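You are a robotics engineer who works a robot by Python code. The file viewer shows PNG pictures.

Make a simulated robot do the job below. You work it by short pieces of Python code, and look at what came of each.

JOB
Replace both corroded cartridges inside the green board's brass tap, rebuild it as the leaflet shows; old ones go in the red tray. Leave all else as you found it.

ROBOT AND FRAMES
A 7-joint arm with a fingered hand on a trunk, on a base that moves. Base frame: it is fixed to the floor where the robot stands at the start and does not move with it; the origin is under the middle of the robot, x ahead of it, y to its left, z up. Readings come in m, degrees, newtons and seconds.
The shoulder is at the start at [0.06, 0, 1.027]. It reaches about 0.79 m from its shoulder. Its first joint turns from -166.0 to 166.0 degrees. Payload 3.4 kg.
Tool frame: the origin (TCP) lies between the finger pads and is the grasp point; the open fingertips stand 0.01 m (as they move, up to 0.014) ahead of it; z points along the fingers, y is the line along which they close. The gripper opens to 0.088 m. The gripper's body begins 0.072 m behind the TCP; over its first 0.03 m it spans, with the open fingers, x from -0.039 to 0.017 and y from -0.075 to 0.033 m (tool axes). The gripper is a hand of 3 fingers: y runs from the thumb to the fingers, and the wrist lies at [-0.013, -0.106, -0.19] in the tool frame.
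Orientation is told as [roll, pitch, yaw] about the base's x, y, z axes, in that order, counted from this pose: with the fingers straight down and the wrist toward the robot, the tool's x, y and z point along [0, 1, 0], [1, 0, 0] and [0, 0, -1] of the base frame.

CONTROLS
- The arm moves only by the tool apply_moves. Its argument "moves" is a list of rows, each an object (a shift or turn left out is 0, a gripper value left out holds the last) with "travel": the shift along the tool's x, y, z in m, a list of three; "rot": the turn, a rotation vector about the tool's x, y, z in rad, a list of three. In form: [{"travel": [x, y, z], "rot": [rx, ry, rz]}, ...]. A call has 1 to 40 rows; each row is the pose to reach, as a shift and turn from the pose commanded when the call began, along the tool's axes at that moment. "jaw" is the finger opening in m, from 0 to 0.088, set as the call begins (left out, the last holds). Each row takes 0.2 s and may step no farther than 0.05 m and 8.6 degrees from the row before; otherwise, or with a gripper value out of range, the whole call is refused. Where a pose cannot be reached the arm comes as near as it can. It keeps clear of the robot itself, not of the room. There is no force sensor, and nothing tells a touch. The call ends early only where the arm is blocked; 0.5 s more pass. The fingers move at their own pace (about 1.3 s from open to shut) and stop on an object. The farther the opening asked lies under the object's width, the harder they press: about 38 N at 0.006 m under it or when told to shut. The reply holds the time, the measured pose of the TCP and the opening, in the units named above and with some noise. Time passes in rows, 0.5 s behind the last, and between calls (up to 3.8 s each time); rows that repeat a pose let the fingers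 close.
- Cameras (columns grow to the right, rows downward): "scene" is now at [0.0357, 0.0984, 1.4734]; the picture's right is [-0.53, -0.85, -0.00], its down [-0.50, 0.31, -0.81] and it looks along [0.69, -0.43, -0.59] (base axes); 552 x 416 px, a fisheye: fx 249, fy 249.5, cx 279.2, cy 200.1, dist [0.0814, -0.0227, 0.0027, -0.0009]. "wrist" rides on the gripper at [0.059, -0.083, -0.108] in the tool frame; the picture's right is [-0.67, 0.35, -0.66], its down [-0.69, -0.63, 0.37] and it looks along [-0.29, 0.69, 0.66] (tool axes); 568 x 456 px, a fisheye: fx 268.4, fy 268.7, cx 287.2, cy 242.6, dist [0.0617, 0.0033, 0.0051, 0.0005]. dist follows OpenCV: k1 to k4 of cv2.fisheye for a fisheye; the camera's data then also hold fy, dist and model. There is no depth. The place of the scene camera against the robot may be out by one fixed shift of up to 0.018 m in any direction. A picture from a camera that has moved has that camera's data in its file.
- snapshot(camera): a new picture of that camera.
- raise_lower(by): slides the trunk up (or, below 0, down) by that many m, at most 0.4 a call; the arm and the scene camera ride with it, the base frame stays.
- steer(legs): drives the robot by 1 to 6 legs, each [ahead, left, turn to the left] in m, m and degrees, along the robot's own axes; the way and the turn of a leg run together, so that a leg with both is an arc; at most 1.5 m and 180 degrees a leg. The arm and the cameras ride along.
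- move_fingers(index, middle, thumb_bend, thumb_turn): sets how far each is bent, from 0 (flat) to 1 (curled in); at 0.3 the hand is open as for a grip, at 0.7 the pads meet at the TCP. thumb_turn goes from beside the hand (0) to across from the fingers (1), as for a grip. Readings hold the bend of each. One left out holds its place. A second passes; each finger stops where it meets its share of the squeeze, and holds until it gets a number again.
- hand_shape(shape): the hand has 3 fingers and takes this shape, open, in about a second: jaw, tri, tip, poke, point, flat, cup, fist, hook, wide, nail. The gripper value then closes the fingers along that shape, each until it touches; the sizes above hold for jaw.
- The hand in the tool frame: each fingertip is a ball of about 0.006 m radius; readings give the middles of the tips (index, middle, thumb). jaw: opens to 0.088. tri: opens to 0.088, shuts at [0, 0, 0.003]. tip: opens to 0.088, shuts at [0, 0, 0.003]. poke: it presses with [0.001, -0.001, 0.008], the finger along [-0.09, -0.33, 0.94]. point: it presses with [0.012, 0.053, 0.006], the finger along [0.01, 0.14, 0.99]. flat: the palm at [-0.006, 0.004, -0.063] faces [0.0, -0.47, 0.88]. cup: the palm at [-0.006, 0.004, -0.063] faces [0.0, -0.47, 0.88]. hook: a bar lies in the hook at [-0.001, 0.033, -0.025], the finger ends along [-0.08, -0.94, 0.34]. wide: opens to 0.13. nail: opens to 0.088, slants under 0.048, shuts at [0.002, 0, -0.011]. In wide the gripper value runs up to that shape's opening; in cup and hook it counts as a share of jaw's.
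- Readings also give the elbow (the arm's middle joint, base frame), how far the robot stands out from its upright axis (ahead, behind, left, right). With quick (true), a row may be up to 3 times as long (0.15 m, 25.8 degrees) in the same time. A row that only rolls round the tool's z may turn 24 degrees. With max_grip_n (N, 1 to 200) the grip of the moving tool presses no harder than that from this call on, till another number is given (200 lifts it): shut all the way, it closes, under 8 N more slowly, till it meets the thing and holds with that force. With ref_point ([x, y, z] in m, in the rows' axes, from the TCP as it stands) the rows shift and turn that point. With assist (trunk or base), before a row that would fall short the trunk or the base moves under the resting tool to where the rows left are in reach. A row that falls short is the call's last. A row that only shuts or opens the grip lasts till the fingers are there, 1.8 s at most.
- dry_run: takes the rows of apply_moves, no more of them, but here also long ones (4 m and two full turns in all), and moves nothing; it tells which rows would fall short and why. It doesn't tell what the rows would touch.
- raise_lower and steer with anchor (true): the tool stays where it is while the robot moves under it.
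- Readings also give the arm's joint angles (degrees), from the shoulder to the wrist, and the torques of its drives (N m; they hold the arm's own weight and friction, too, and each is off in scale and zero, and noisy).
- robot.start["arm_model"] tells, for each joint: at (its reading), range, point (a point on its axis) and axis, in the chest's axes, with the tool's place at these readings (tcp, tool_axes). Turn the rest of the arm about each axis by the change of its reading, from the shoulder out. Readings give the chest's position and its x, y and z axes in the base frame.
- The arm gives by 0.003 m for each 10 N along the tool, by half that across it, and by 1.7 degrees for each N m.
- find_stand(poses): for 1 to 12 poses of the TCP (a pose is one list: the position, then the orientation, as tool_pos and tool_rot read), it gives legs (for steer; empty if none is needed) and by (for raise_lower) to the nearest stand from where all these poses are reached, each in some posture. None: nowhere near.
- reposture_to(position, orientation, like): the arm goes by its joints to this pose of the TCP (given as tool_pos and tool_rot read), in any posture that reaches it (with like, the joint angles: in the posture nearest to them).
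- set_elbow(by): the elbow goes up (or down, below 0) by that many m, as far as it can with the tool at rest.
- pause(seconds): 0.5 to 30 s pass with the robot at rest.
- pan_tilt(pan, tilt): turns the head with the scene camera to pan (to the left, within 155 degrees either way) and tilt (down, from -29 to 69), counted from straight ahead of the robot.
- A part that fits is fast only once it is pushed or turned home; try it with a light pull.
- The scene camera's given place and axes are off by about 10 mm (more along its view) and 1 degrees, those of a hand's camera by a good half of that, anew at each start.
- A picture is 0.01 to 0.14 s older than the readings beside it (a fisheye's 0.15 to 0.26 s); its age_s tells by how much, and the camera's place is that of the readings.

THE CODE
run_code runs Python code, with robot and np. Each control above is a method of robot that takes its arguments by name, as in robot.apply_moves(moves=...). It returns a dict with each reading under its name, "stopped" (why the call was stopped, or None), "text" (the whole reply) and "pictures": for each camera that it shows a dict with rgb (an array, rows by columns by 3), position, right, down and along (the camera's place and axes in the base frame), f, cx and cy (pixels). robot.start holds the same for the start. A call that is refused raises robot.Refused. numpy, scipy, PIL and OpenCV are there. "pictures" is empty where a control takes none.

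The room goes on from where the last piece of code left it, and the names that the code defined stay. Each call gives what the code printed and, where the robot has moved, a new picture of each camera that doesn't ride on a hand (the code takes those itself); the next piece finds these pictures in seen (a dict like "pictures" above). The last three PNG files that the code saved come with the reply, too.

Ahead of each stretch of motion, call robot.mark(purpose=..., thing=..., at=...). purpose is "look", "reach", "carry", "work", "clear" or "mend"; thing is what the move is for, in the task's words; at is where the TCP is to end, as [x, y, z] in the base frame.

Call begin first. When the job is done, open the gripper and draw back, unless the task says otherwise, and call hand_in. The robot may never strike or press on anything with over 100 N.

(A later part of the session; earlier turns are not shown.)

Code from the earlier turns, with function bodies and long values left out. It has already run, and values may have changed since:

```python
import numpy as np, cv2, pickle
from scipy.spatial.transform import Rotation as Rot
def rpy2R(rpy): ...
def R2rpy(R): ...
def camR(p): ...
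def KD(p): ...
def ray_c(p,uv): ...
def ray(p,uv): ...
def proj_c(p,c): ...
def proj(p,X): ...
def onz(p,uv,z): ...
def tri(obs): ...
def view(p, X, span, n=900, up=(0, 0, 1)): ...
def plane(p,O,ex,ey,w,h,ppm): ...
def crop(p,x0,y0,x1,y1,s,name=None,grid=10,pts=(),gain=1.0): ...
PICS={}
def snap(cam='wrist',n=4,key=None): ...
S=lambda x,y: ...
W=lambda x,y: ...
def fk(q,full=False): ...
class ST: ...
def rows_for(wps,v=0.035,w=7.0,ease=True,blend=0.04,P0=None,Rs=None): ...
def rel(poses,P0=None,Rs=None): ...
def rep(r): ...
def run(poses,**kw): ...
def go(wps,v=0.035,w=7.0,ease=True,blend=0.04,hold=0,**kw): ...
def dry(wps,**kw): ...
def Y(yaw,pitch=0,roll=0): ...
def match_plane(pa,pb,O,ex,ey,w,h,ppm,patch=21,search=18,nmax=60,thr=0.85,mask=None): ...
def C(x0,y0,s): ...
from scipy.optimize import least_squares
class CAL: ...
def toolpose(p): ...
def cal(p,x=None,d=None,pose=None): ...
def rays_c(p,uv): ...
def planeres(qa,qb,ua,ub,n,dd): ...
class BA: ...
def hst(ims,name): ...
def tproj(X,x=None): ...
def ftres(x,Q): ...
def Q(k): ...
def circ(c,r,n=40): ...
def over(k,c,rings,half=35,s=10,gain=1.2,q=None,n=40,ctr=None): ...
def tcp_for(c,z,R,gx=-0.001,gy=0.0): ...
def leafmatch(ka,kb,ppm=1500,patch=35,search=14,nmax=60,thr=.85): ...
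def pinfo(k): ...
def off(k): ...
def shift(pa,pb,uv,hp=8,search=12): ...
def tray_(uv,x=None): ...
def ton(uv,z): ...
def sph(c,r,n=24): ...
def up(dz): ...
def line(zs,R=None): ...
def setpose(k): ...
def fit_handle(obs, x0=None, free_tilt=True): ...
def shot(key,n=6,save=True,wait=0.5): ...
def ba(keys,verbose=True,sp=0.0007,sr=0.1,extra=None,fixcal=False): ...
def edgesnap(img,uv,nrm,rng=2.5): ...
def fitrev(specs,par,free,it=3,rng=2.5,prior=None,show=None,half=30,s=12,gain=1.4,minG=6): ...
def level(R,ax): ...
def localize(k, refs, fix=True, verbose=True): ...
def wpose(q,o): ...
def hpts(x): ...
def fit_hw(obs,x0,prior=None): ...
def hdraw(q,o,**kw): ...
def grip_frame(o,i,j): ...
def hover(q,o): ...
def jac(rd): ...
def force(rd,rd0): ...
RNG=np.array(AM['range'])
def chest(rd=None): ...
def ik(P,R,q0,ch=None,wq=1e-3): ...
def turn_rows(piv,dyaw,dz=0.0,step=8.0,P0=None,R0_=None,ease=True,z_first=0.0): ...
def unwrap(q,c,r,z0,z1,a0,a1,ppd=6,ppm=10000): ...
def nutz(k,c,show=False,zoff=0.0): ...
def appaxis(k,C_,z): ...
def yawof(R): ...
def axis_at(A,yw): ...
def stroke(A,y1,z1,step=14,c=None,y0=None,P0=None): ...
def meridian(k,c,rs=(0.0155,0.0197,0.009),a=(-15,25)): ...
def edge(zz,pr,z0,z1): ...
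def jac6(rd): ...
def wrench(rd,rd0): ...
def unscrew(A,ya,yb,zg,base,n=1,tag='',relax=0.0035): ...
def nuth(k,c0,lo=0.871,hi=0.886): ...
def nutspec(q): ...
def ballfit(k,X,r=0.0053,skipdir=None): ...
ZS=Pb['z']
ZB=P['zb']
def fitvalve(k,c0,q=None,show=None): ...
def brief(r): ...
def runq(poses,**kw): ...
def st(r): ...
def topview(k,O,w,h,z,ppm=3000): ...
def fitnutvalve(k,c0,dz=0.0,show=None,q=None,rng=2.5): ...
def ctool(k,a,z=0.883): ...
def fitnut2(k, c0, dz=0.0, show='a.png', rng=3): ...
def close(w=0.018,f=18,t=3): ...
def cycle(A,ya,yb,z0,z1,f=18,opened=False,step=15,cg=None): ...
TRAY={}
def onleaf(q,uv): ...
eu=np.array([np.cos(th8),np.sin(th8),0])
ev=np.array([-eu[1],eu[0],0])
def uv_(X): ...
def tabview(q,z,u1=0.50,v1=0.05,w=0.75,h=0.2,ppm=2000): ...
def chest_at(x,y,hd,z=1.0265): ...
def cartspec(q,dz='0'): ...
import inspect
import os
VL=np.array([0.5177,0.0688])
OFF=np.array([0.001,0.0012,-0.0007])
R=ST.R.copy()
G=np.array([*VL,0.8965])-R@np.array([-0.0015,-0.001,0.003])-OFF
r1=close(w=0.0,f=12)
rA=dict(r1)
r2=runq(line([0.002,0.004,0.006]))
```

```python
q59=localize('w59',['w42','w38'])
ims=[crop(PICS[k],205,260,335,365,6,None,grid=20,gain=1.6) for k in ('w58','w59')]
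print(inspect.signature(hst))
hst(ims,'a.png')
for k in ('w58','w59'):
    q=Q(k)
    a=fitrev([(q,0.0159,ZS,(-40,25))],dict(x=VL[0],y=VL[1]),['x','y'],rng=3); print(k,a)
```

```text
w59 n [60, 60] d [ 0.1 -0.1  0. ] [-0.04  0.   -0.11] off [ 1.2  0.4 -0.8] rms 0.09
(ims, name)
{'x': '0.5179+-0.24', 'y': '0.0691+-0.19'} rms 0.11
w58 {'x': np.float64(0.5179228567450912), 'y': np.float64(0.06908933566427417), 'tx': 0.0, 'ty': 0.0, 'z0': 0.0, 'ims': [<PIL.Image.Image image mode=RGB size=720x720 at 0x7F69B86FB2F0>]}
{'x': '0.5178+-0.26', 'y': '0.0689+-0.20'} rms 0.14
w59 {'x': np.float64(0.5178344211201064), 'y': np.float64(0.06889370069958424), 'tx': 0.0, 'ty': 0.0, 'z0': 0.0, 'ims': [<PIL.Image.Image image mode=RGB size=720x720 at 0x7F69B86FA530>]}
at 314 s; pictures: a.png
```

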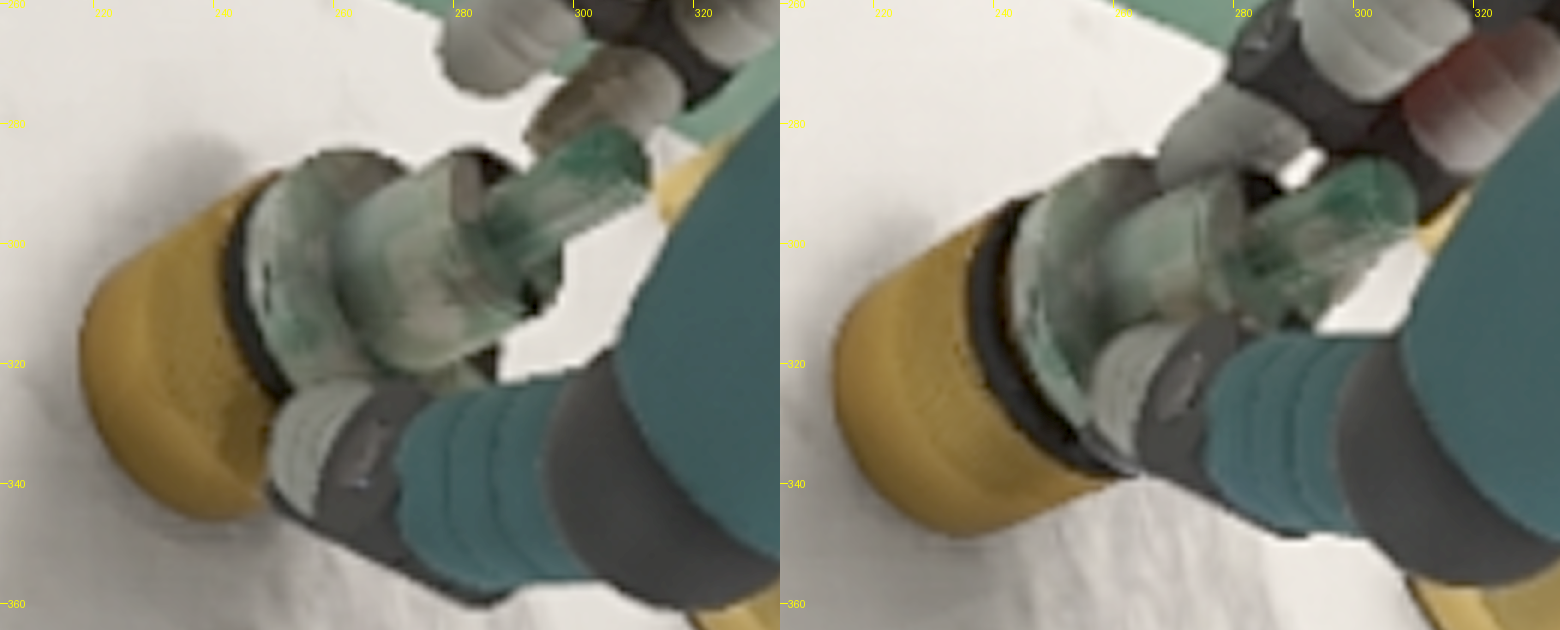

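```python
lib5='''
def frame_of(a):
    a=a/np.linalg.norm(a); e1=np.cross([0,1.,0],a); e1/=np.linalg.norm(e1); return e1,np.cross(a,e1),a
def rev_edges(q,c,a,cyl,rings=(),n=48,occ=()):
    """cyl: list of (r,z0,z1) or (r0,r1,z0,z1); returns list of 3D point arrays (fixed size) with tangents, and visibility"""
    e1,e2,a=frame_of(a); o=q['position']; oc=o-c; ol=np.array([oc@e1,oc@e2,oc@a]); az=np.arctan2(ol[1],ol[0]); dd=np.hypot(ol[0],ol[1])
    Ls=[];Ts=[];ids=[]
    th=az+np.linspace(-np.pi,np.pi,n,endpoint=False)
    def ring(r,z,i):
        m=max(12,int(n*min(1,r/0.012))); th=az+np.linspace(-np.pi,np.pi,m,endpoint=False)
        Ls.append(np.stack([r*np.cos(th),r*np.sin(th),np.full(m,z)],1)); Ts.append(np.stack([-np.sin(th),np.cos(th),0*th],1)); ids.extend([i]*m)
    return Ls
def rev_model(q,c,a,parts,nn):
    # parts: ('c',r,z) circle, ('s',r,z0,z1) both silhouette lines
    e1,e2,a=frame_of(a); B=np.stack([e1,e2,a],1); ol=B.T@(q['position']-c); az=np.arctan2(ol[1],ol[0]); dd=np.hypot(ol[0],ol[1])
    Ls=[];Ts=[]
    for p,m in zip(parts,nn):
        if p[0]=='c':
            a0,a1=(p[3],p[4]) if len(p)>3 else (-180,180-360/m)
            th=az+np.radians(np.linspace(a0,a1,m)); Ls.append(np.stack([p[1]*np.cos(th),p[1]*np.sin(th),np.full(m,p[2])],1)); Ts.append(np.stack([-np.sin(th),np.cos(th),0*th],1))
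        else:
            h=m//2; z=np.linspace(p[2],p[3],h+2)[1:-1]
            for sg in (1,-1):
                t=az+sg*np.arccos(p[1]/dd); Ls.append(np.stack([np.full(h,p[1]*np.cos(t)),np.full(h,p[1]*np.sin(t)),z],1)); Ts.append(np.tile([0,0,1.],(h,1)))
    L=np.vstack(Ls); T=np.vstack(Ts)
    return L,T,B,ol
def rev_vis(L,ol,solids):
    d=ol-L; d/=np.linalg.norm(d,axis=1)[:,None]; ss=np.arange(0.0008,0.07,0.0004); X=L[:,None,:]+ss[None,:,None]*d[:,None,:]
    rr=np.hypot(X[...,0],X[...,1]); hid=np.zeros(len(L),bool)
    for r,z0,z1 in solids: hid|=((rr<r-0.00015)&(X[...,2]>z0+0.00015)&(X[...,2]<z1-0.00015)).any(1)
    return ~hid
def inpoly(uv,polys):
    out=np.zeros(len(uv),bool)
    for pl in polys:
        pl=np.array(pl,np.float32); out|=np.array([cv2.pointPolygonTest(pl,(float(u),float(v)),False)>=0 for u,v in uv])
    return out
def rev_fit(qs,shape,par,free,masks=None,it=4,rng=3,prior=None,show='a.png',half=50,s=8,gain=1.5,minG=6,quiet=False,ctr=None):
    """shape(par)->(parts,solids); par x,y,z,tx,ty (axis=(tx,ty,1))"""
    par=dict(par); par.setdefault('tx',0.); par.setdefault('ty',0.); masks=masks or [[]]*len(qs)
    parts0,_=shape(par)
    nn=[max(6,int((2*np.pi*p[1]/0.0016)*((p[4]-p[3])/360 if len(p)>3 else 1))) if p[0]=='c' else 2*max(2,int(abs(p[3]-p[2])/0.0016)) for p in parts0]
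    def mod(P,q,full=False):
        parts,sol=shape(P); c=np.array([P['x'],P['y'],P['z']]); L,T,B,ol=rev_model(q,c,np.array([P['tx'],P['ty'],1.]),parts,nn)
        X=c+L@B.T; uv=proj(q,X)
        if not full: return uv
        t=proj(q,X+1e-4*T@B.T)-uv; t/=np.linalg.norm(t,axis=1)[:,None]
        return uv,np.stack([t[:,1],-t[:,0]],1),rev_vis(L,ol,sol)
    so=None
    for k in range(it if free else 1):
        obs=[]
        for q,mk in zip(qs,masks):
            uv,nr,vis=mod(par,q,True); vis&=~inpoly(uv,mk)
            u0=np.maximum(uv.min(0).astype(int)-12,0); u1=uv.max(0).astype(int)+14
            d,g=edgesnap(q['rgb'][u0[1]:u1[1],u0[0]:u1[0]].astype(float),uv-u0,nr,rng if k==0 else max(1.2,rng*0.55**k))
            obs.append((uv+d[:,None]*nr,nr,np.clip(g/25,0,1)*(g>minG)*vis,vis))
        if not free: break
        def f(x):
            P=dict(par); P.update(zip(free,x))
            out=[((mod(P,q)-e)*nr).sum(1)*wt/0.3 for q,(e,nr,wt,_) in zip(qs,obs)]
            if prior: out.append(np.array([(P[n]-m)/sd for n,(m,sd) in prior.items()]))
            return np.concatenate(out)
        so=least_squares(f,[par[n] for n in free],loss='cauchy',f_scale=1.5,x_scale=[0.05 if n in('tx','ty') else 1e-3 for n in free])
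        par.update(zip(free,[float(v) for v in so.x]))
    if so is not None:
        sd=np.sqrt(abs(np.diag(np.linalg.pinv(so.jac.T@so.jac)))); nw=sum((o[2]>0).sum() for o in obs)
        par['cost']=float(2*so.cost/nw)
        if not quiet: print({n:f'{par[n]:.4f}+-{e*1e3:.2f}' for n,e in zip(free,sd)},'n',nw,'cost',round(par['cost'],2))
    if show:
        ims=[]
        for q,(e,nr,wt,vis) in zip(qs,obs):
            m=mod(par,q); u=((m.min(0)+m.max(0))/2).round() if ctr is None else ctr
            ims.append(crop(q,u[0]-half,u[1]-half,u[0]+half,u[1]+half,s,pts=[(*x,(255,0,0)) for x in m[vis]],gain=gain))
        hst(ims,show)
    return par
def intool(q,par):
    c=q['tR'].T@(np.array([par['x'],par['y'],par['z']])-q['tP']); a=np.array([par.get('tx',0),par.get('ty',0),1.]); a=q['tR'].T@(a/np.linalg.norm(a))
    return c,a
def fromtool(q,c,a):
    X=q['tP']+q['tR']@c; A=q['tR']@a
    return dict(x=X[0],y=X[1],z=X[2],tx=A[0]/A[2],ty=A[1]/A[2])
'''
exec(lib5)
CD=dict(rf=0.0152,tf=0.003,rn=0.0089,hn=0.0155,rs=0.0038,hs=0.0305,rb=0.009,hb=0.0275)
def cart(P,body=True):
    D_={**CD,**{k:v for k,v in P.items() if k in CD}}; g=type('g',(),D_)
    parts=[('c',g.rf,0),('c',g.rf,-g.tf,-90,90),('c',g.rn,0,-90,90),('c',g.rn,g.hn),('s',g.rn,0,g.hn),('s',g.rs,g.hn,g.hs),('c',g.rs,g.hs,90,270)]
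    if body: parts+=[('s',g.rb,-g.hb,-g.tf),('c',g.rb,-g.hb,-90,90)]
    return parts,[(g.rf,-g.tf,0),(g.rn,-0.001,g.hn),(g.rs,0,g.hs),(g.rb,-g.hb,0)]
ims=[crop(PICS['w58'],65,60,125,140,9,None,grid=10,gain=1.4),crop(PICS['w58'],70,220,140,300,9,None,grid=10,gain=1.2)]
hst(ims,'b.png')
a=rev_fit([Q('w57'),Q('w58'),Q('w59')],cart,dict(x=0.628,y=0.247,z=ZB+0.0275),['x','y','z'],half=35,s=7,rng=4)
```

```text
{'x': '0.6298+-0.24', 'y': '0.2476+-0.11', 'z': '0.8517+-0.19'} n 598 cost 1.2
at 314 s; pictures: b.png, a.png
```

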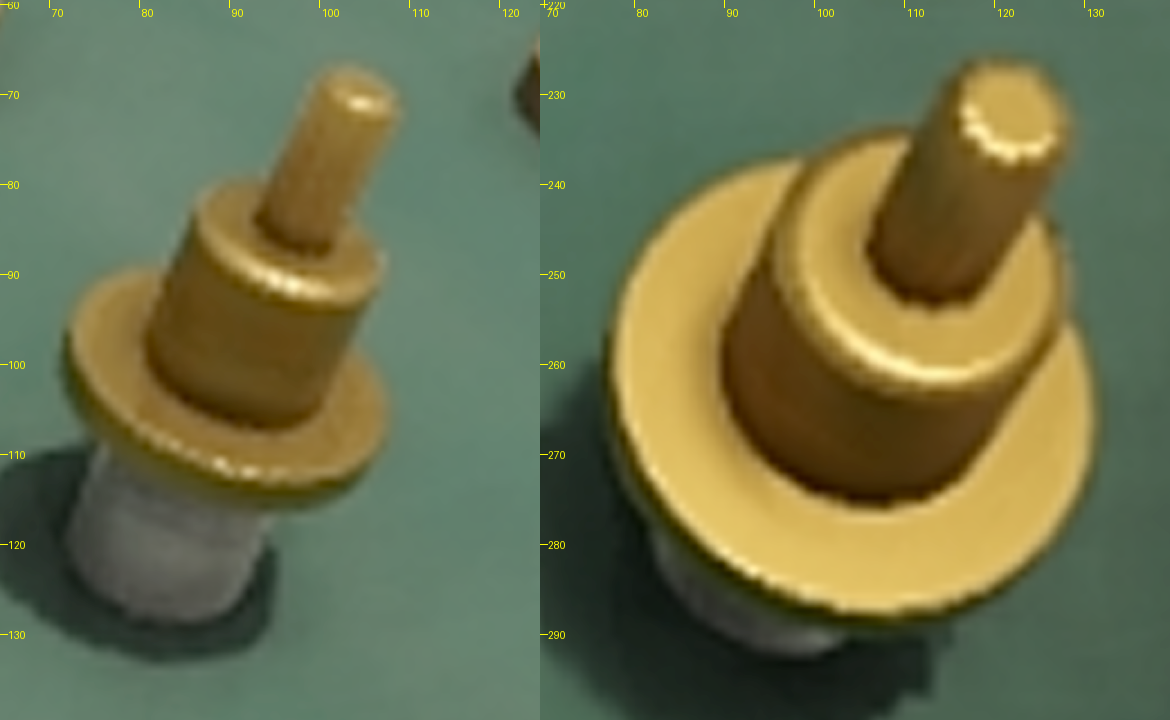

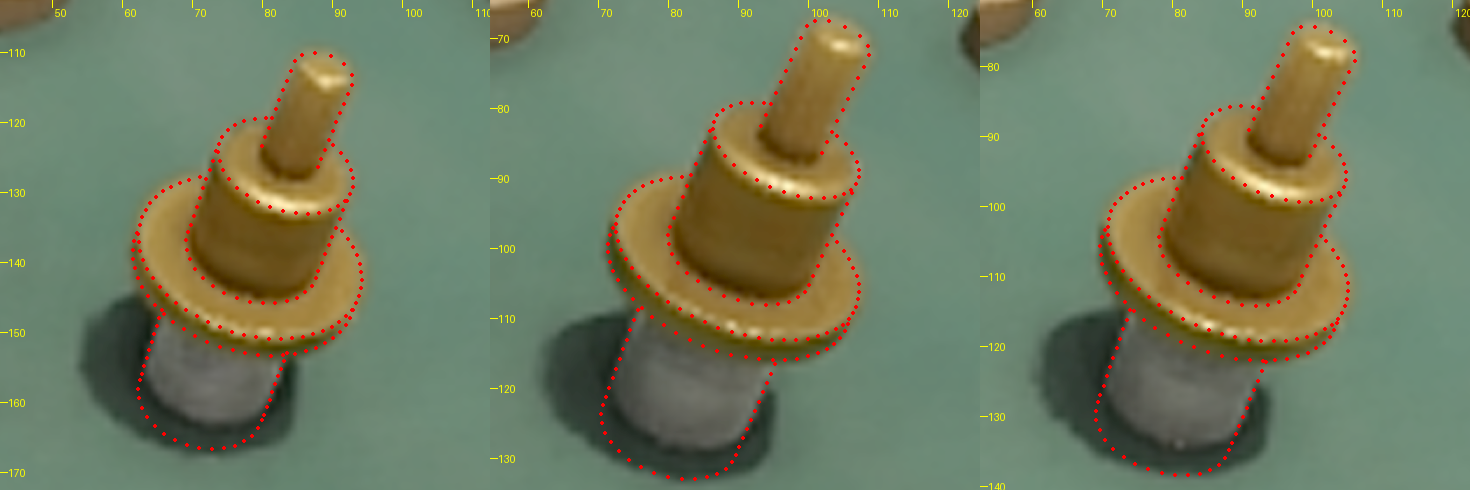

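```python
qs=[Q(k) for k in ('w57','w58','w59')]
a=rev_fit(qs,cart,dict(x=0.6298,y=0.2476,z=0.8517,**{**CD,'hb':0.0225}),['x','y','z','rf','tf','rn','hn','rs','hs','rb','hb'],half=35,s=7,rng=2,prior={'z':(0.8525,0.002)},show='b.png')
a1=rev_fit(qs,cart,dict(x=0.515,y=0.160,z=0.8517,**{**CD,'hb':0.0225}),['x','y','z'],half=45,s=7,rng=5,show=None)
a1=rev_fit(qs,cart,a1,['x','y','z','rf','tf','rn','hn','rs','hs'],half=45,s=6,rng=2,show='a.png')
```

```text
{'x': '0.6292+-0.29', 'y': '0.2473+-0.13', 'z': '0.8525+-0.22', 'rf': '0.0153+-0.04', 'tf': '0.0002+-0.07', 'rn': '0.0087+-0.03', 'hn': '0.0149+-0.07', 'rs': '0.0038+-0.04', 'hs': '0.0275+-0.19', 'rb': '0.0089+-0.05', 'hb': '0.0226+-0.11'} n 617 cost 0.64
{'x': '0.5152+-0.08', 'y': '0.1599+-0.01', 'z': '0.8521+-0.15'} n 521 cost 1.62
{'x': '0.5150+-0.16', 'y': '0.1599+-0.01', 'z': '0.8524+-0.30', 'rf': '0.0152+-0.03', 'tf': '0.0001+-0.09', 'rn': '0.0088+-0.03', 'hn': '0.0167+-0.12', 'rs': '0.0039+-0.03', 'hs': '0.0287+-0.18'} n 597 cost 0.96
at 314 s; pictures: b.png, a.png
```

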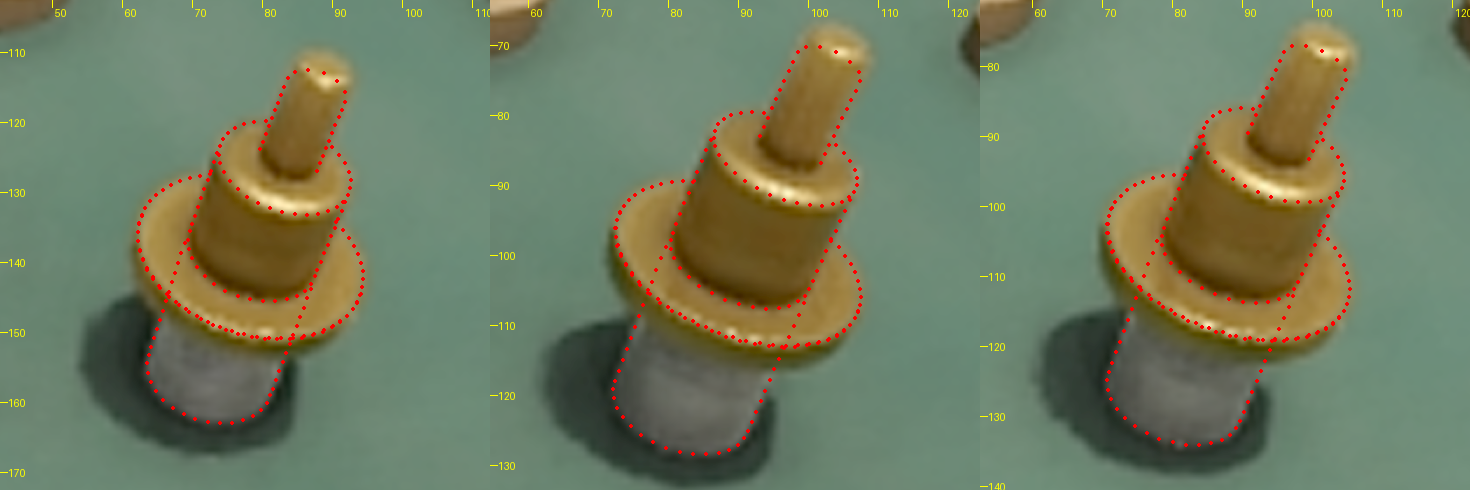

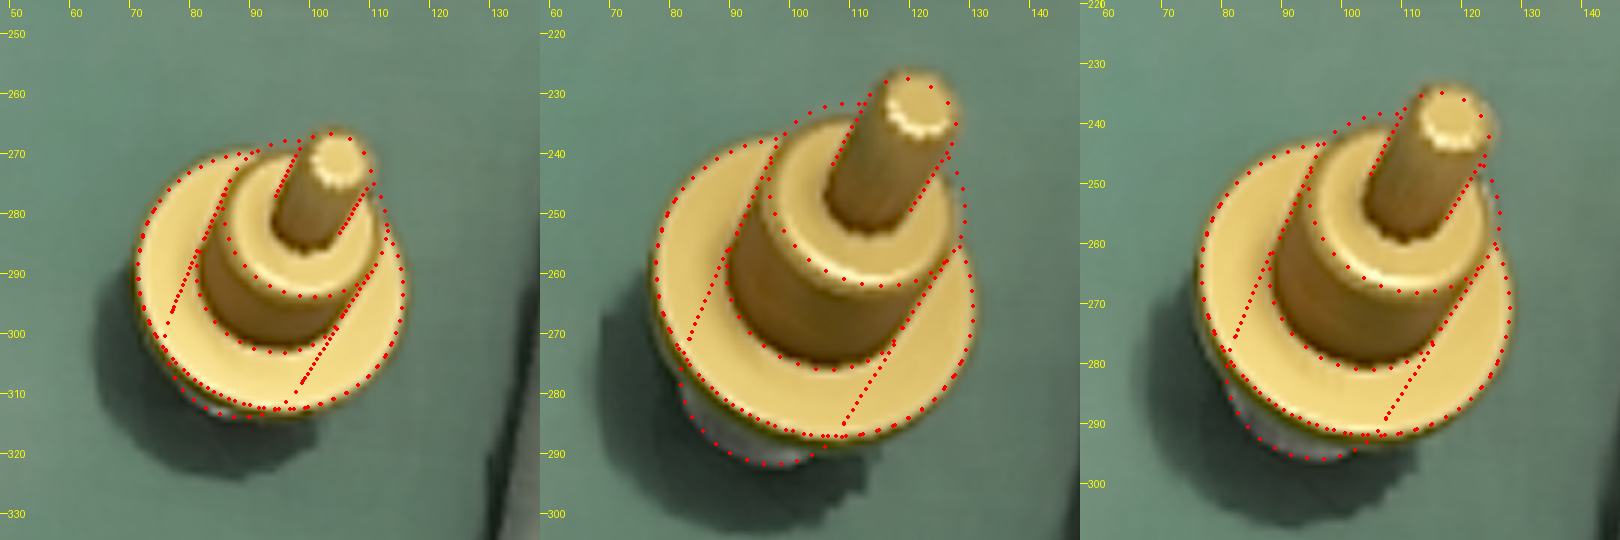

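```python
CD.update(tf=0.0025,rn=0.0088,hn=0.015,hs=0.030,hb=0.0227,rb=0.009)
CART1=np.array([0.5151,0.1599]); CART2=np.array([0.6295,0.2474])
cartn=lambda P: cart(P,False)
TH58=[[(247,345),(248,330),(255,323),(275,322),(300,320),(312,300),(320,285),(340,260),(340,370),(260,370)]]
TH59=[[(255,335),(256,320),(264,313),(285,311),(306,314),(312,295),(320,285),(340,260),(340,370),(270,360)]]
a58=rev_fit([Q('w58')],cartn,dict(x=VL[0],y=VL[1],z=0.888),['x','y','z','tx','ty'],masks=[TH58],show='b.png',half=45,s=9)
a59=rev_fit([Q('w59')],cartn,dict(x=VL[0]-0.001,y=VL[1],z=0.893,tx=-0.12,ty=0.0),['x','y','z','tx','ty'],masks=[TH59],show='a.png',half=45,s=9,rng=4,it=6)
print(intool(Q('w58'),a58),intool(Q('w59'),a59))
```

```text
{'x': '0.5151+-0.22', 'y': '0.0710+-0.20', 'z': '0.8906+-0.23', 'tx': '-0.0133+-5.76', 'ty': '0.0186+-5.67'} n 129 cost 1.37
{'x': '0.5133+-0.23', 'y': '0.0725+-0.19', 'z': '0.8964+-0.27', 'tx': '-0.0733+-6.17', 'ty': '0.0178+-6.56'} n 108 cost 1.63
(array([ 0.00117367, -0.00566926,  0.00758662]), array([ 0.01193338,  0.1937426 , -0.98097982])) (array([ 0.00169408, -0.00780939,  0.00768361]), array([-0.00500065,  0.13586417, -0.99071485]))
at 314 s; pictures: b.png, a.png
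```

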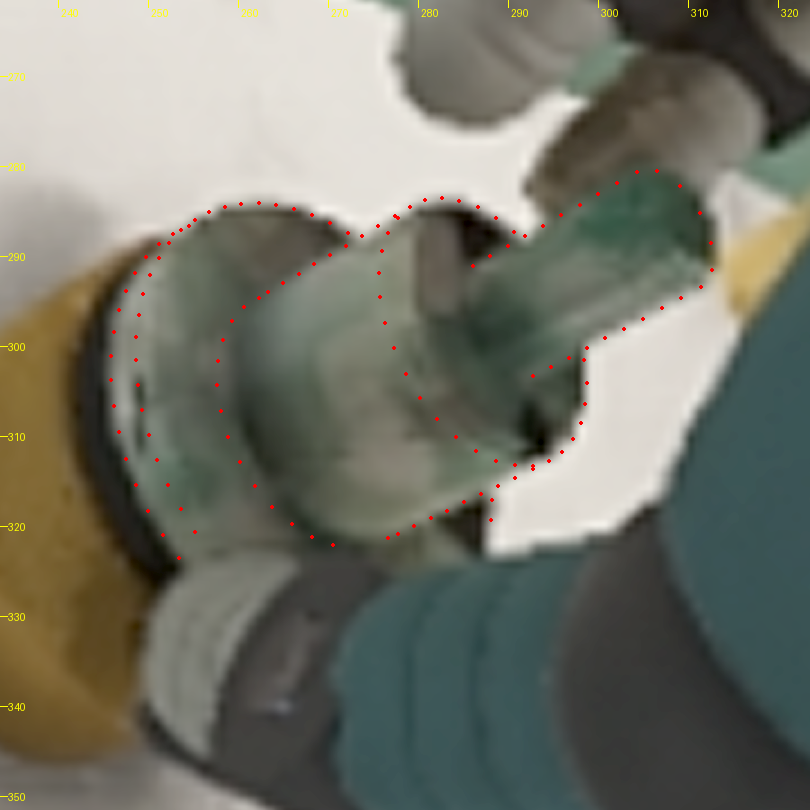

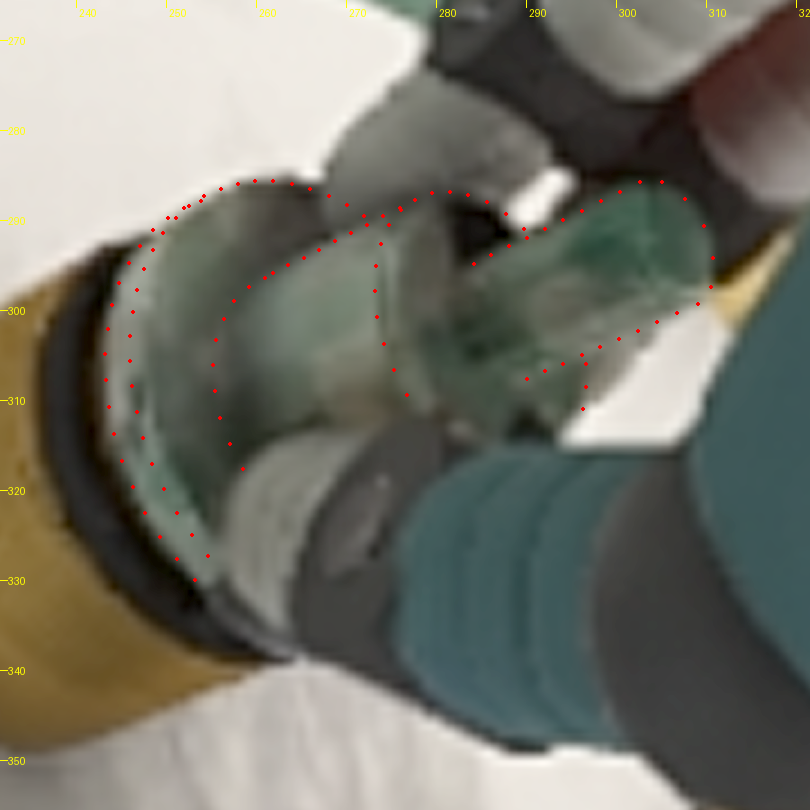

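```python
def about(Pv,dR,d=np.zeros(3),P=None,R=None):
    P=ST.P if P is None else P; R=ST.R if R is None else R
    return Pv+dR@(P-Pv)+d, dR@R
piv=ST.P+np.array([0,0,-0.012])
P1_,R1_=about(piv,Rot.from_rotvec([0,np.radians(2.5),0]).as_matrix(),np.array([0.0006,-0.0006,0.004]))
ps=rows_for([(P1_,R1_),(P1_+[0,0,0.028],R1_)],v=0.004,w=1.5,blend=0)
r=runq(ps); print(st(r),r['fingertips'])
w60=shot('w60'); q60=localize('w60',['w42','w38'])
```

```text
t 316.3 err [ 0.4  0.9 -0.4] yaw -15.0 grip 0.0098 q [46, -19, 76, 135, -43, 29, 91] [[0.0037, 0.0072, 0.0021], [-0.0085, 0.0051, 0.0032], [-0.0006, -0.018, 0.0026]]
w60 read-cmd [1.3 0.9 0.2] [-0.09  0.02 -0.09] tips [[0.0037, 0.0072, 0.0021], [-0.0085, 0.0051, 0.0032], [-0.0006, -0.018, 0.0026]] grip 0.0098
w60 n [60, 60] d [ 0.5 -0.6 -0.3] [-0.07  0.02 -0.1 ] off [ 1.8  0.3 -0.1] rms 0.08
at 317 s; pictures: scene, w.png
```

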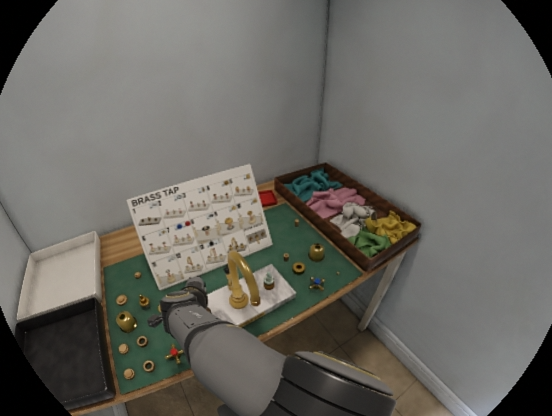

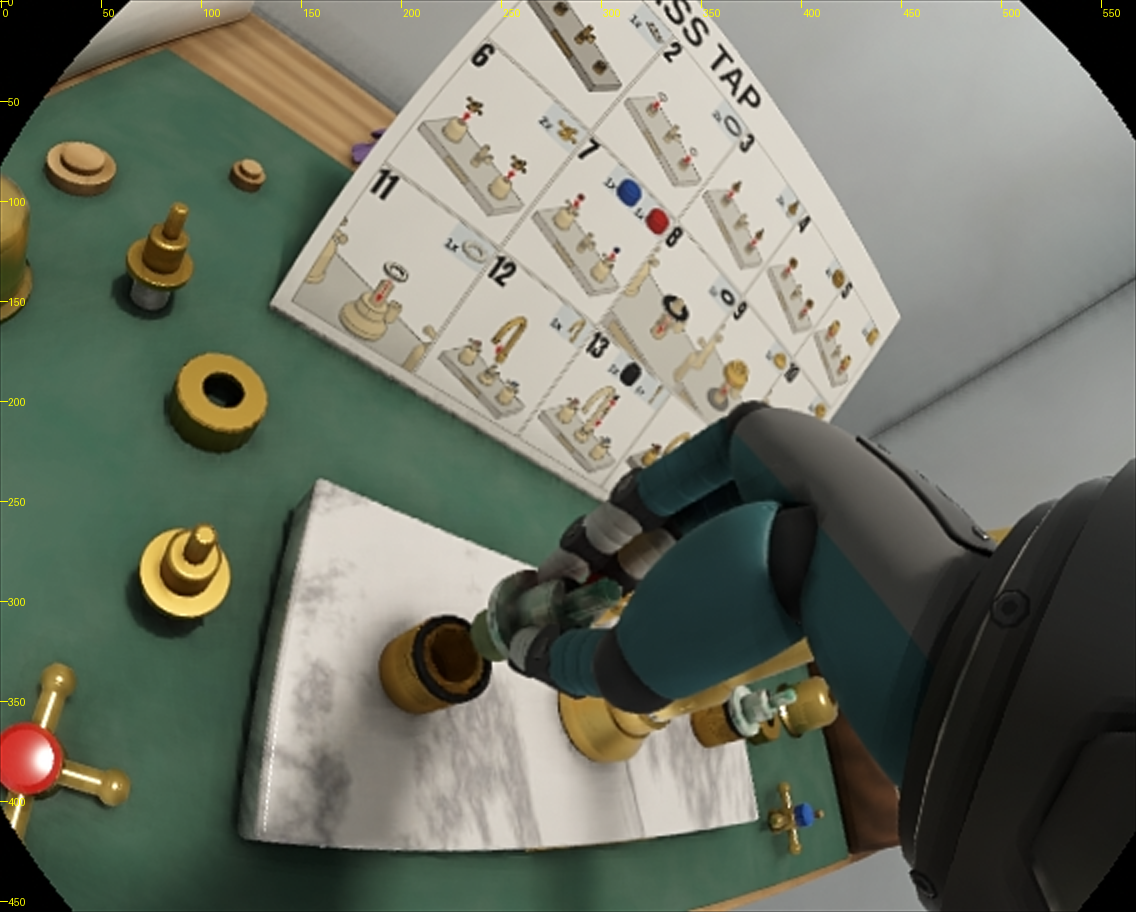

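```python
TH60=[[(252,335),(254,320),(262,313),(285,311),(306,314),(312,295),(320,285),(340,260),(340,370),(270,360)]]
c59,ax59=intool(Q('w59'),a59)
a60=rev_fit([q60],cart,fromtool(q60,c59+[-0.001,0.002,0.002],ax59),['x','y','z','tx','ty'],masks=[TH60],show='b.png',half=48,s=9,rng=4,it=6)
print(intool(q60,a60))
crop(PICS['w60'],180,295,260,365,12,'a.png',grid=10,gain=2.0)
```

```text
{'x': '0.5175+-0.26', 'y': '0.0692+-0.24', 'z': '0.9267+-0.35', 'tx': '-0.1134+-3.56', 'ty': '0.0418+-4.29'} n 125 cost 1.44
(array([-5.24736853e-05, -4.75853747e-03,  1.08665934e-02]), array([-0.00353066,  0.04750786, -0.99886462]))
at 317 s; pictures: b.png, a.png
```

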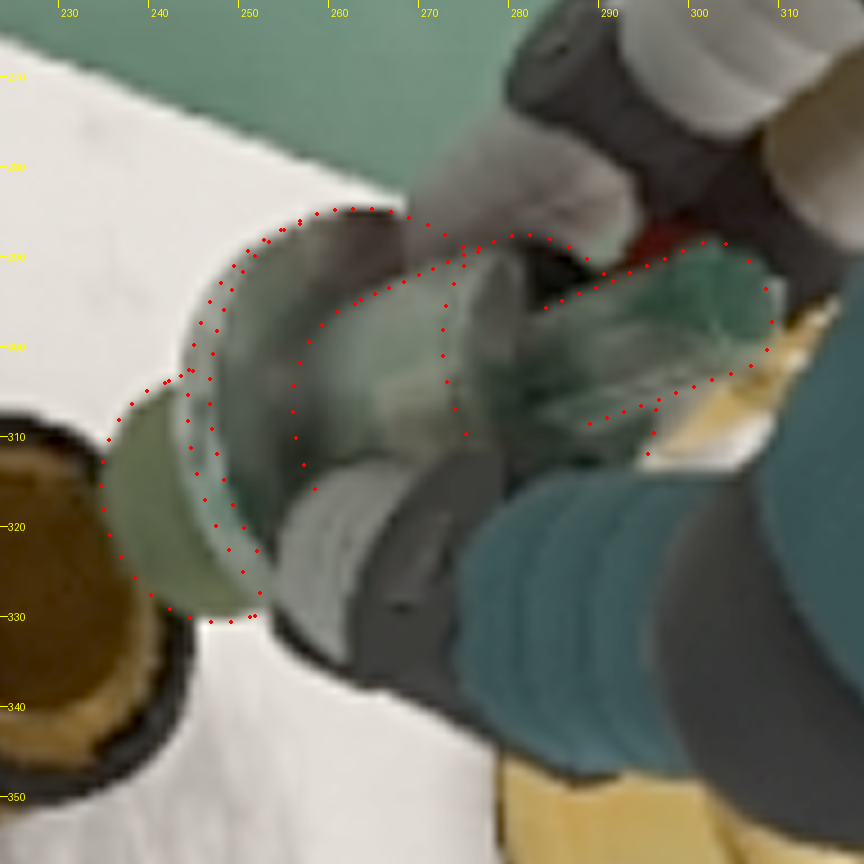

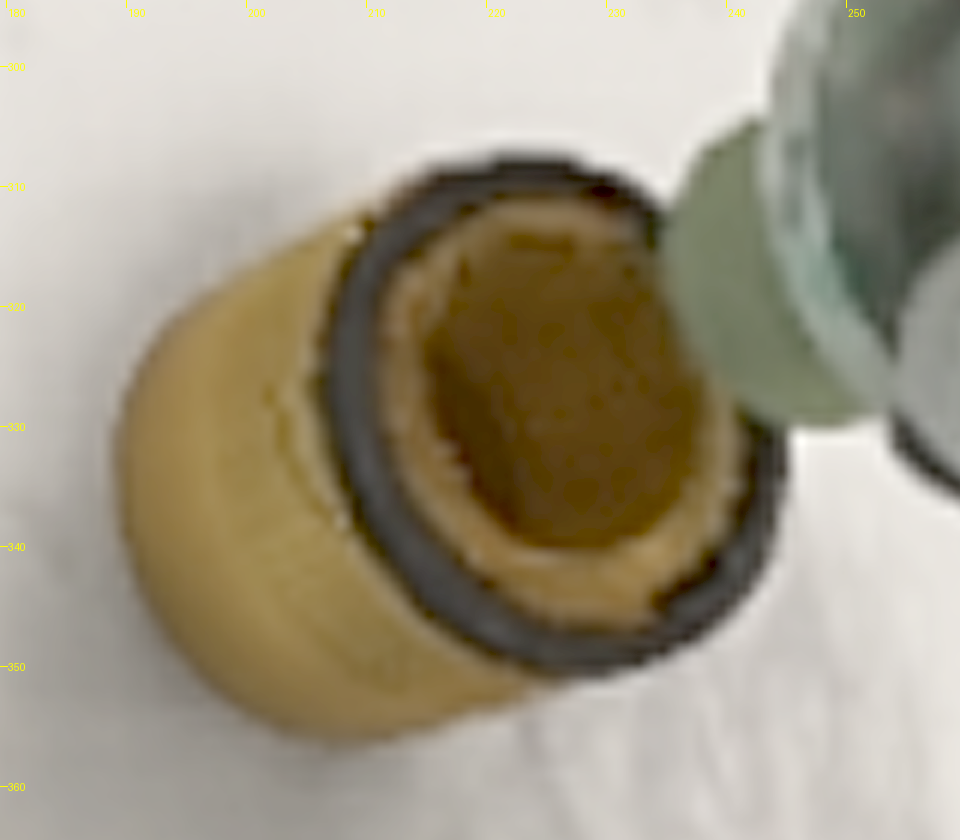

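```python
VD=dict(rv=0.0159,ht=0.0250,rw=0.0152,hw=0.0275,rl=0.0125,rh=0.0098,hl=0.0285)
def valve(P):
    g=type('g',(),{**VD,**{k:v for k,v in P.items() if k in VD}})
    return [('c',g.rv,0,-90,90),('s',g.rv,0,g.ht),('c',g.rw,g.hw,100,260),('c',g.rl,g.hl),('c',g.rh,g.hl)],[(g.rv,0,g.ht)]
MK=[[(233,318),(236,305),(245,295),(270,290),(270,335),(243,332),(237,328)]]
av=rev_fit([q60],valve,dict(x=VL[0],y=VL[1],z=ZS,**VD),['x','y','rw','hw','rl','rh','hl'],masks=[MK],half=36,s=12,rng=2,gain=2,prior={'hw':(0.0275,0.001)})
print(TRAY); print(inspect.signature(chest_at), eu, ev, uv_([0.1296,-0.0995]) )
```

```text
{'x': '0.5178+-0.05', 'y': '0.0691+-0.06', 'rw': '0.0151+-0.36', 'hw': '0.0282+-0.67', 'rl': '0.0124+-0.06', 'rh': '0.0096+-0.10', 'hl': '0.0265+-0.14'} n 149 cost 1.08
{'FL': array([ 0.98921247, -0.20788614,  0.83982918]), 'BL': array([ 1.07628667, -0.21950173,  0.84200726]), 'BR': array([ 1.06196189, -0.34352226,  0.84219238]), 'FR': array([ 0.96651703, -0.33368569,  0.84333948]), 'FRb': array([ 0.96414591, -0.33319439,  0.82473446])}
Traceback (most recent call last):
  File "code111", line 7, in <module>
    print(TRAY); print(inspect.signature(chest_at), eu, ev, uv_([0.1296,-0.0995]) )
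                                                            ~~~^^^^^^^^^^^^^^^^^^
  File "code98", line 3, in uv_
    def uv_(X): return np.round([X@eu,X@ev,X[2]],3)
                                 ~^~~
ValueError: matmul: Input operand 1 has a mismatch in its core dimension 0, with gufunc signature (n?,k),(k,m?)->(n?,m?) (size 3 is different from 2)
at 317 s; pictures: a.png
```

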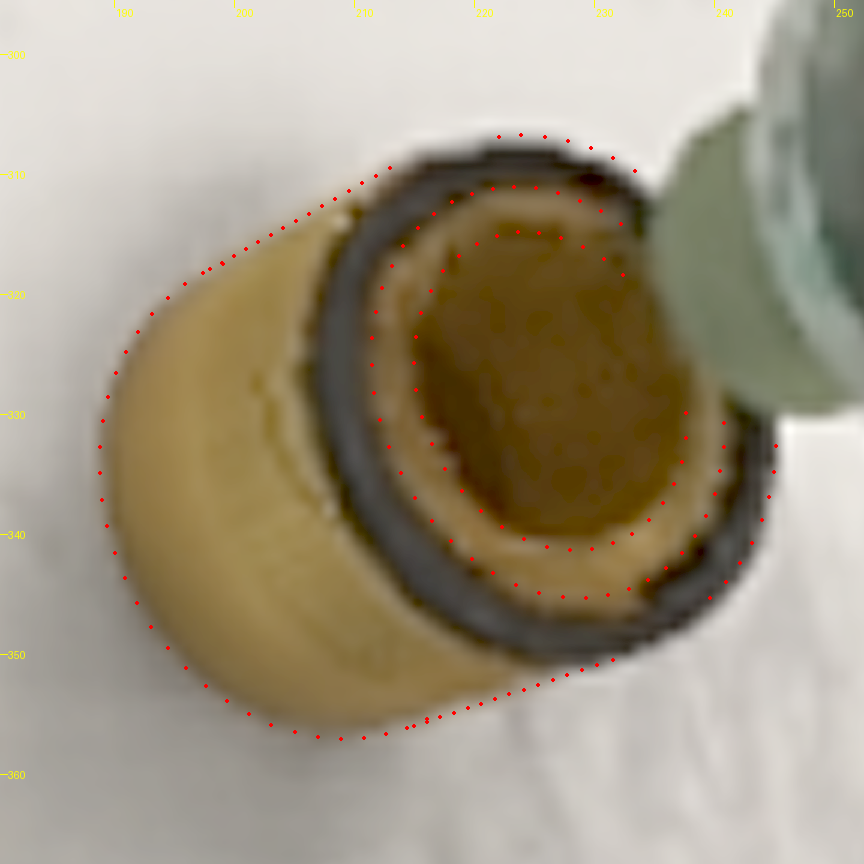

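```python
VL=np.array([0.5178,0.0690])
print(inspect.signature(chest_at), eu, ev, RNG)
import linecache
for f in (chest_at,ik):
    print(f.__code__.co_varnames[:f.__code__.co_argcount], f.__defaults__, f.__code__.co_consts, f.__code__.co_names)
print(ST.r['chest position'],ST.r['chest axes'],ST.r['joint angles'])
print(chest(ST.r) if callable(chest) else chest)
```

```text
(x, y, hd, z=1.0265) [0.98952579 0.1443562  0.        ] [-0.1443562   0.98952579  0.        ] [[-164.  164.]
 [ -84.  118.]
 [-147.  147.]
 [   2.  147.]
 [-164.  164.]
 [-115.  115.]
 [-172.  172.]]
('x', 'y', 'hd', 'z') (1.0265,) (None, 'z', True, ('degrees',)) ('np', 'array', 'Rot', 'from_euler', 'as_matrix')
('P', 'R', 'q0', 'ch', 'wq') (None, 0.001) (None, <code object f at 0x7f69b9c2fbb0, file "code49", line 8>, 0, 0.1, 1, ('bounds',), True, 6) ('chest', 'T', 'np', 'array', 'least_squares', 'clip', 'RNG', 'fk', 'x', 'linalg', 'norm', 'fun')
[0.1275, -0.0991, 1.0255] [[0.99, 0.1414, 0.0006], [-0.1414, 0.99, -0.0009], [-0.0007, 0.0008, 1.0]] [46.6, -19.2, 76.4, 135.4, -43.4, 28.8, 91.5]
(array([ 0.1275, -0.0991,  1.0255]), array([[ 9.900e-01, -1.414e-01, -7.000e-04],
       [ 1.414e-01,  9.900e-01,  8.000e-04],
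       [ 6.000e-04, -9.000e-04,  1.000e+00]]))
at 317 s; pictures: none, as the robot has not moved
```

```python
def UV(u,v,z): return u*eu+v*ev+np.array([0,0,z])
q0=np.array(ST.r['joint angles'])
for (bu,bv) in ((0.20,-0.42),(0.215,-0.42),(0.20,-0.36)):
    b=UV(bu,bv,0); 
    for zc in (1.0265,0.96):
        ch=chest_at(b[0],b[1],8.3,zc); print('stand',bu,bv,zc)
        qh=ik(UV(bu+0.41,bv+0.11,1.15),Y(0,-10),q0,ch); print('  high',qh)
        qq=qh[0]
        for pit in (-5,-10,-15):
            o=ik(UV(0.954,-0.44,0.862),Y(10,pit),qq,ch); print('  P1',pit,np.round(o[0]),o[1])
        o=ik(np.array([0.557,-0.131,0.9]),Y(53,-3),qq,ch); print('  VR',np.round(o[0]),o[1])
```

```text
stand 0.2 -0.42 1.0265
  high (array([ 12.59114472, -27.28786414,  28.69572477, 111.83743326,
        -8.57841153,  49.63022905,  29.71833137]), np.float64(0.006967254747641275), [array([ 0.31874124, -0.37824959,  0.8733    ]), array([ 0.31888303, -0.37834455,  1.02679997]), array([ 0.28320056, -0.3756175 ,  1.09620908]), array([ 0.22790243, -0.35500402,  1.27208876]), array([ 0.31575134, -0.31103132,  1.30965312]), array([ 0.51111467, -0.23131352,  1.31852636]), array([ 0.56227529, -0.23132643,  1.270779  ])])
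  P1 -5 [  8.  76.  20.  24. -18.  39.  -2.] 0.04464136882744564
  P1 -10 [ 11.  68.  20.  42. -21.  25.   2.] 0.012431703095701442
  P1 -15 [ 13.  64.  19.  52. -24.  14.   7.] 0.00749402368271265
  VR [-15.  -9.  16. 146.  74.  11. -83.] 0.0555624132012647
stand 0.2 -0.42 0.96
  high (array([ 17.13207926, -24.24695648,  30.27030046,  96.70844476,
        -6.22072346,  60.72983818,  24.90314772]), np.float64(0.006391141274644042), [array([ 0.31874124, -0.37824959,  0.8068    ]), array([ 0.31887876, -0.37834408,  0.96029997]), array([ 0.2872141 , -0.37336847,  1.03151017]), array([ 0.24273234, -0.34899731,  1.20995871]), array([ 0.32161272, -0.30884814,  1.26677455]), array([ 0.51111507, -0.23131708,  1.31852671]), array([ 0.56227516, -0.23132732,  1.27077878])])
  P1 -5 [  6.  75.  21.  14. -17.  50.  -4.] 2.1073239070009695
  P1 -10 [ 11.  63.  21.  39. -19.  33.   0.] 0.01237894654299195
  P1 -15 [ 13.  58.  20.  50. -21.  22.   3.] 0.006115380901018367
  VR [-25. -19.   5. 140.  30.  22. -38.] 0.014830367205219033
stand 0.215 -0.42 1.0265
  high (array([ 12.59089269, -27.2878008 ,  28.69557028, 111.83743323,
        -8.57860349,  49.63024595,  29.71847871]), np.float64(0.006967381050914143), [array([ 0.33358412, -0.37608425,  0.8733    ]), array([ 0.33372592, -0.3761792 ,  1.02679997]), array([ 0.29804351, -0.37345232,  1.09620912]), array([ 0.24274552, -0.35283918,  1.27208888]), array([ 0.33059438, -0.30886635,  1.30965321]), array([ 0.52595755, -0.22914818,  1.31852636]), array([ 0.57711817, -0.22916109,  1.270779  ])])
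  P1 -5 [ 11.  67.  20.  42. -20.  31.   1.] 0.01339989552962542
  P1 -10 [ 13.  62.  19.  53. -23.  21.   5.] 0.007813628797528439
  P1 -15 [ 13.  59.  17.  60. -25.  11.  10.] 0.005256312879115347
  VR [-70. -13. -36. 147.   3.   5. -15.] 4.267857613357294
stand 0.215 -0.42 0.96
  high (array([ 17.13255197, -24.24706992,  30.27056395,  96.70844482,
        -6.22041231,  60.72981734,  24.90292822]), np.float64(0.0063909664049531705), [array([ 0.33358412, -0.37608425,  0.8068    ]), array([ 0.33372164, -0.37617873,  0.96029997]), array([ 0.30205689, -0.37120284,  1.03151011]), array([ 0.25757493, -0.34683111,  1.20995852]), array([ 0.33645538, -0.30668214,  1.2667744 ]), array([ 0.52595796, -0.22915174,  1.31852671]), array([ 0.57711805, -0.22916198,  1.27077878])])
  P1 -5 [ 11.  63.  20.  37. -18.  40.  -0.] 0.014591934111552024
  P1 -10 [ 13.  57.  21.  50. -20.  29.   3.] 0.006752828229541456
  P1 -15 [ 15.  53.  20.  59. -21.  19.   6.] 0.004075429799475379
  VR [-30. -22.   3. 143.  25.  21. -32.] 0.013444479935598124
stand 0.2 -0.36 1.0265
  high (array([ 12.59761786, -27.28948991,  28.69969334, 111.83743412,
        -8.57348286,  49.62979439,  29.71454849]), np.float64(0.006967078404464571), [array([ 0.31007987, -0.31887804,  0.8733    ]), array([ 0.31022165, -0.318973  ,  1.02679997]), array([ 0.27453752, -0.31624177,  1.09620806]), array([ 0.21923591, -0.29561949,  1.27208561]), array([ 0.3070861 , -0.25165003,  1.30965076]), array([ 0.50245329, -0.17194198,  1.31852636]), array([ 0.55361391, -0.17195489,  1.270779  ])])
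  P1 -5 [ 13.  82.  24.  14. -15.  43. -12.] 3.0425322495642377
  P1 -10 [ 18.  72.  25.  36. -17.  29. -10.] 0.017872238265486715
  P1 -15 [ 22.  68.  27.  47. -21.  18.  -7.] 0.010420720011988086
  VR [-24. -11.  -7. 147.  57.  20. -79.] 11.429070833011693
stand 0.2 -0.36 0.96
  high (array([ 17.13277657, -24.24712382,  30.27068915,  96.70844485,
        -6.22026448,  60.72980744,  24.90282394]), np.float64(0.006390896546024426), [array([ 0.31007987, -0.31887804,  0.8068    ]), array([ 0.31021738, -0.31897253,  0.96029997]), array([ 0.27855258, -0.3139965 ,  1.03151008]), array([ 0.23407053, -0.2896245 ,  1.20995843]), array([ 0.31295102, -0.24947563,  1.26677433]), array([ 0.5024537 , -0.17194554,  1.31852671]), array([ 0.55361379, -0.17195578,  1.27077878])])
  P1 -5 [ 13.  75.  25.  14. -17.  49. -11.] 6.583332872441822
  P1 -10 [ 17.  67.  24.  31. -15.  37. -10.] 0.020698137199498624
  P1 -15 [ 21.  61.  26.  45. -17.  25.  -8.] 0.008475055179424764
  VR [-29. -25. -11. 145.  29.  26. -49.] 0.01368670406896671
at 317 s; pictures: none, as the robot has not moved
```

```python
sc=seen['scene']
for nm,uv in (('leg foot',(364,330)),('wall foot a',(400,357)),('wall foot b',(455,412)),('wall foot c',(345,305))):
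    X=onz(sc,uv,0.0); print(nm,np.round(X,3),uv_(X))
crop(sc,280,220,480,416,5,'a.png',grid=20,gain=1.5)
```

```text
leg foot [ 0.532 -0.742  0.   ] [ 0.419 -0.811  0.   ]
wall foot a [ 0.267 -0.831  0.   ] [ 0.144 -0.861  0.   ]
wall foot b [-0.209 -0.902  0.   ] [-0.337 -0.862  0.   ]
wall foot c [ 0.744 -0.735  0.   ] [ 0.63  -0.834  0.   ]
at 317 s; pictures: a.png
```

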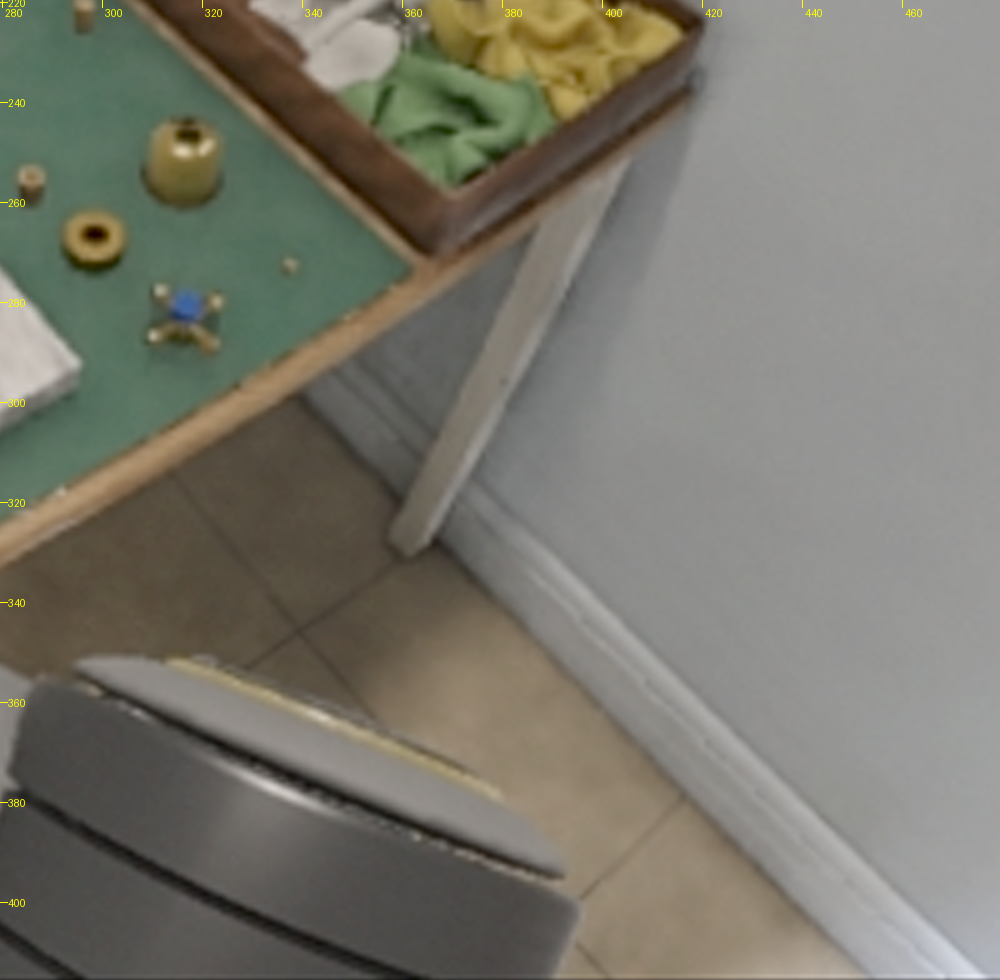

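```python
P1T=UV(0.954,-0.44,0.862)
robot.mark(purpose='carry',thing='old left cartridge to the red tray',at=P1T.tolist())
r=go([(ST.P+[0,0.004,0.08],Y(-13,-10)),(np.array([0.535,0.06,1.15]),Y(0,-10))],v=0.04)
def steer(legs,**kw):
    b0=np.array(ST.r['robot x, y, heading']); r=robot.steer(legs=legs,**kw); b1=np.array(r['robot x, y, heading'])
    if not kw.get('anchor'):
        dR=Rot.from_euler('z',b1[2]-b0[2],degrees=True).as_matrix()
        ST.P=np.array([b1[0],b1[1],0])+dR@(ST.P-np.array([b0[0],b0[1],0])); ST.R=dR@ST.R
    rep(r); print('base',b0,'->',b1,'stands out',r['stands out']); 
    if r['stopped']: print(r['text'])
    return r
def leg_to(x,y,hd):
    b=np.array(ST.r['robot x, y, heading']); t=np.radians(b[2]); d=np.array([x-b[0],y-b[1]])
    return [float(d@[np.cos(t),np.sin(t)]),float(d@[-np.sin(t),np.cos(t)]),float(hd-b[2])]
WORK=list(ST.r['robot x, y, heading'])
lg=leg_to(0.2585,-0.3867,ST.r['robot x, y, heading'][2]); print(lg)
r=steer([lg])
w61=shot('w61')
```

```text
t 318.6 stop None pos [0.5348, 0.0594, 1.151] rot [0.1, -10.0, 0.0] err mm [-0.2 -0.6  1. ] deg [ 0.1 -0.   0. ] grip 0.0077
   q [7.0, -22.7, 23.2, 109.6, -13.2, 48.9, 31.1] tq [-0.16, -1.99, -1.07, -5.81, -0.15, -0.6, -0.02] trunk 1.0255
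[0.08714721566719054, -0.3024969632929497, 0.0]
t 320.8 stop None pos [0.6644, -0.2217, 1.1518] rot [-0.1, -10.1, 0.2] err mm [2.3 0.5 1.8] deg [-0.1 -0.1  0.1] grip 0.0082
   q [7.1, -22.7, 23.5, 109.6, -13.5, 48.9, 31.3] tq [0.33, -2.2, -0.84, -5.79, -0.29, -0.5, 0.05] trunk 1.026
base [ 0.1296 -0.0995  8.1   ] -> [ 0.257  -0.3824  8.2   ] stands out [0.46, 0.274, 0.277, 0.263]
w61 read-cmd [2.8 0.1 1.8] [-0.04 -0.1   0.12] tips [[0.006, 0.0081, 0.0042], [-0.0086, 0.0048, 0.0027], [0.0001, -0.0175, 0.001]] grip 0.0083
at 321 s; pictures: scene, w.png
```

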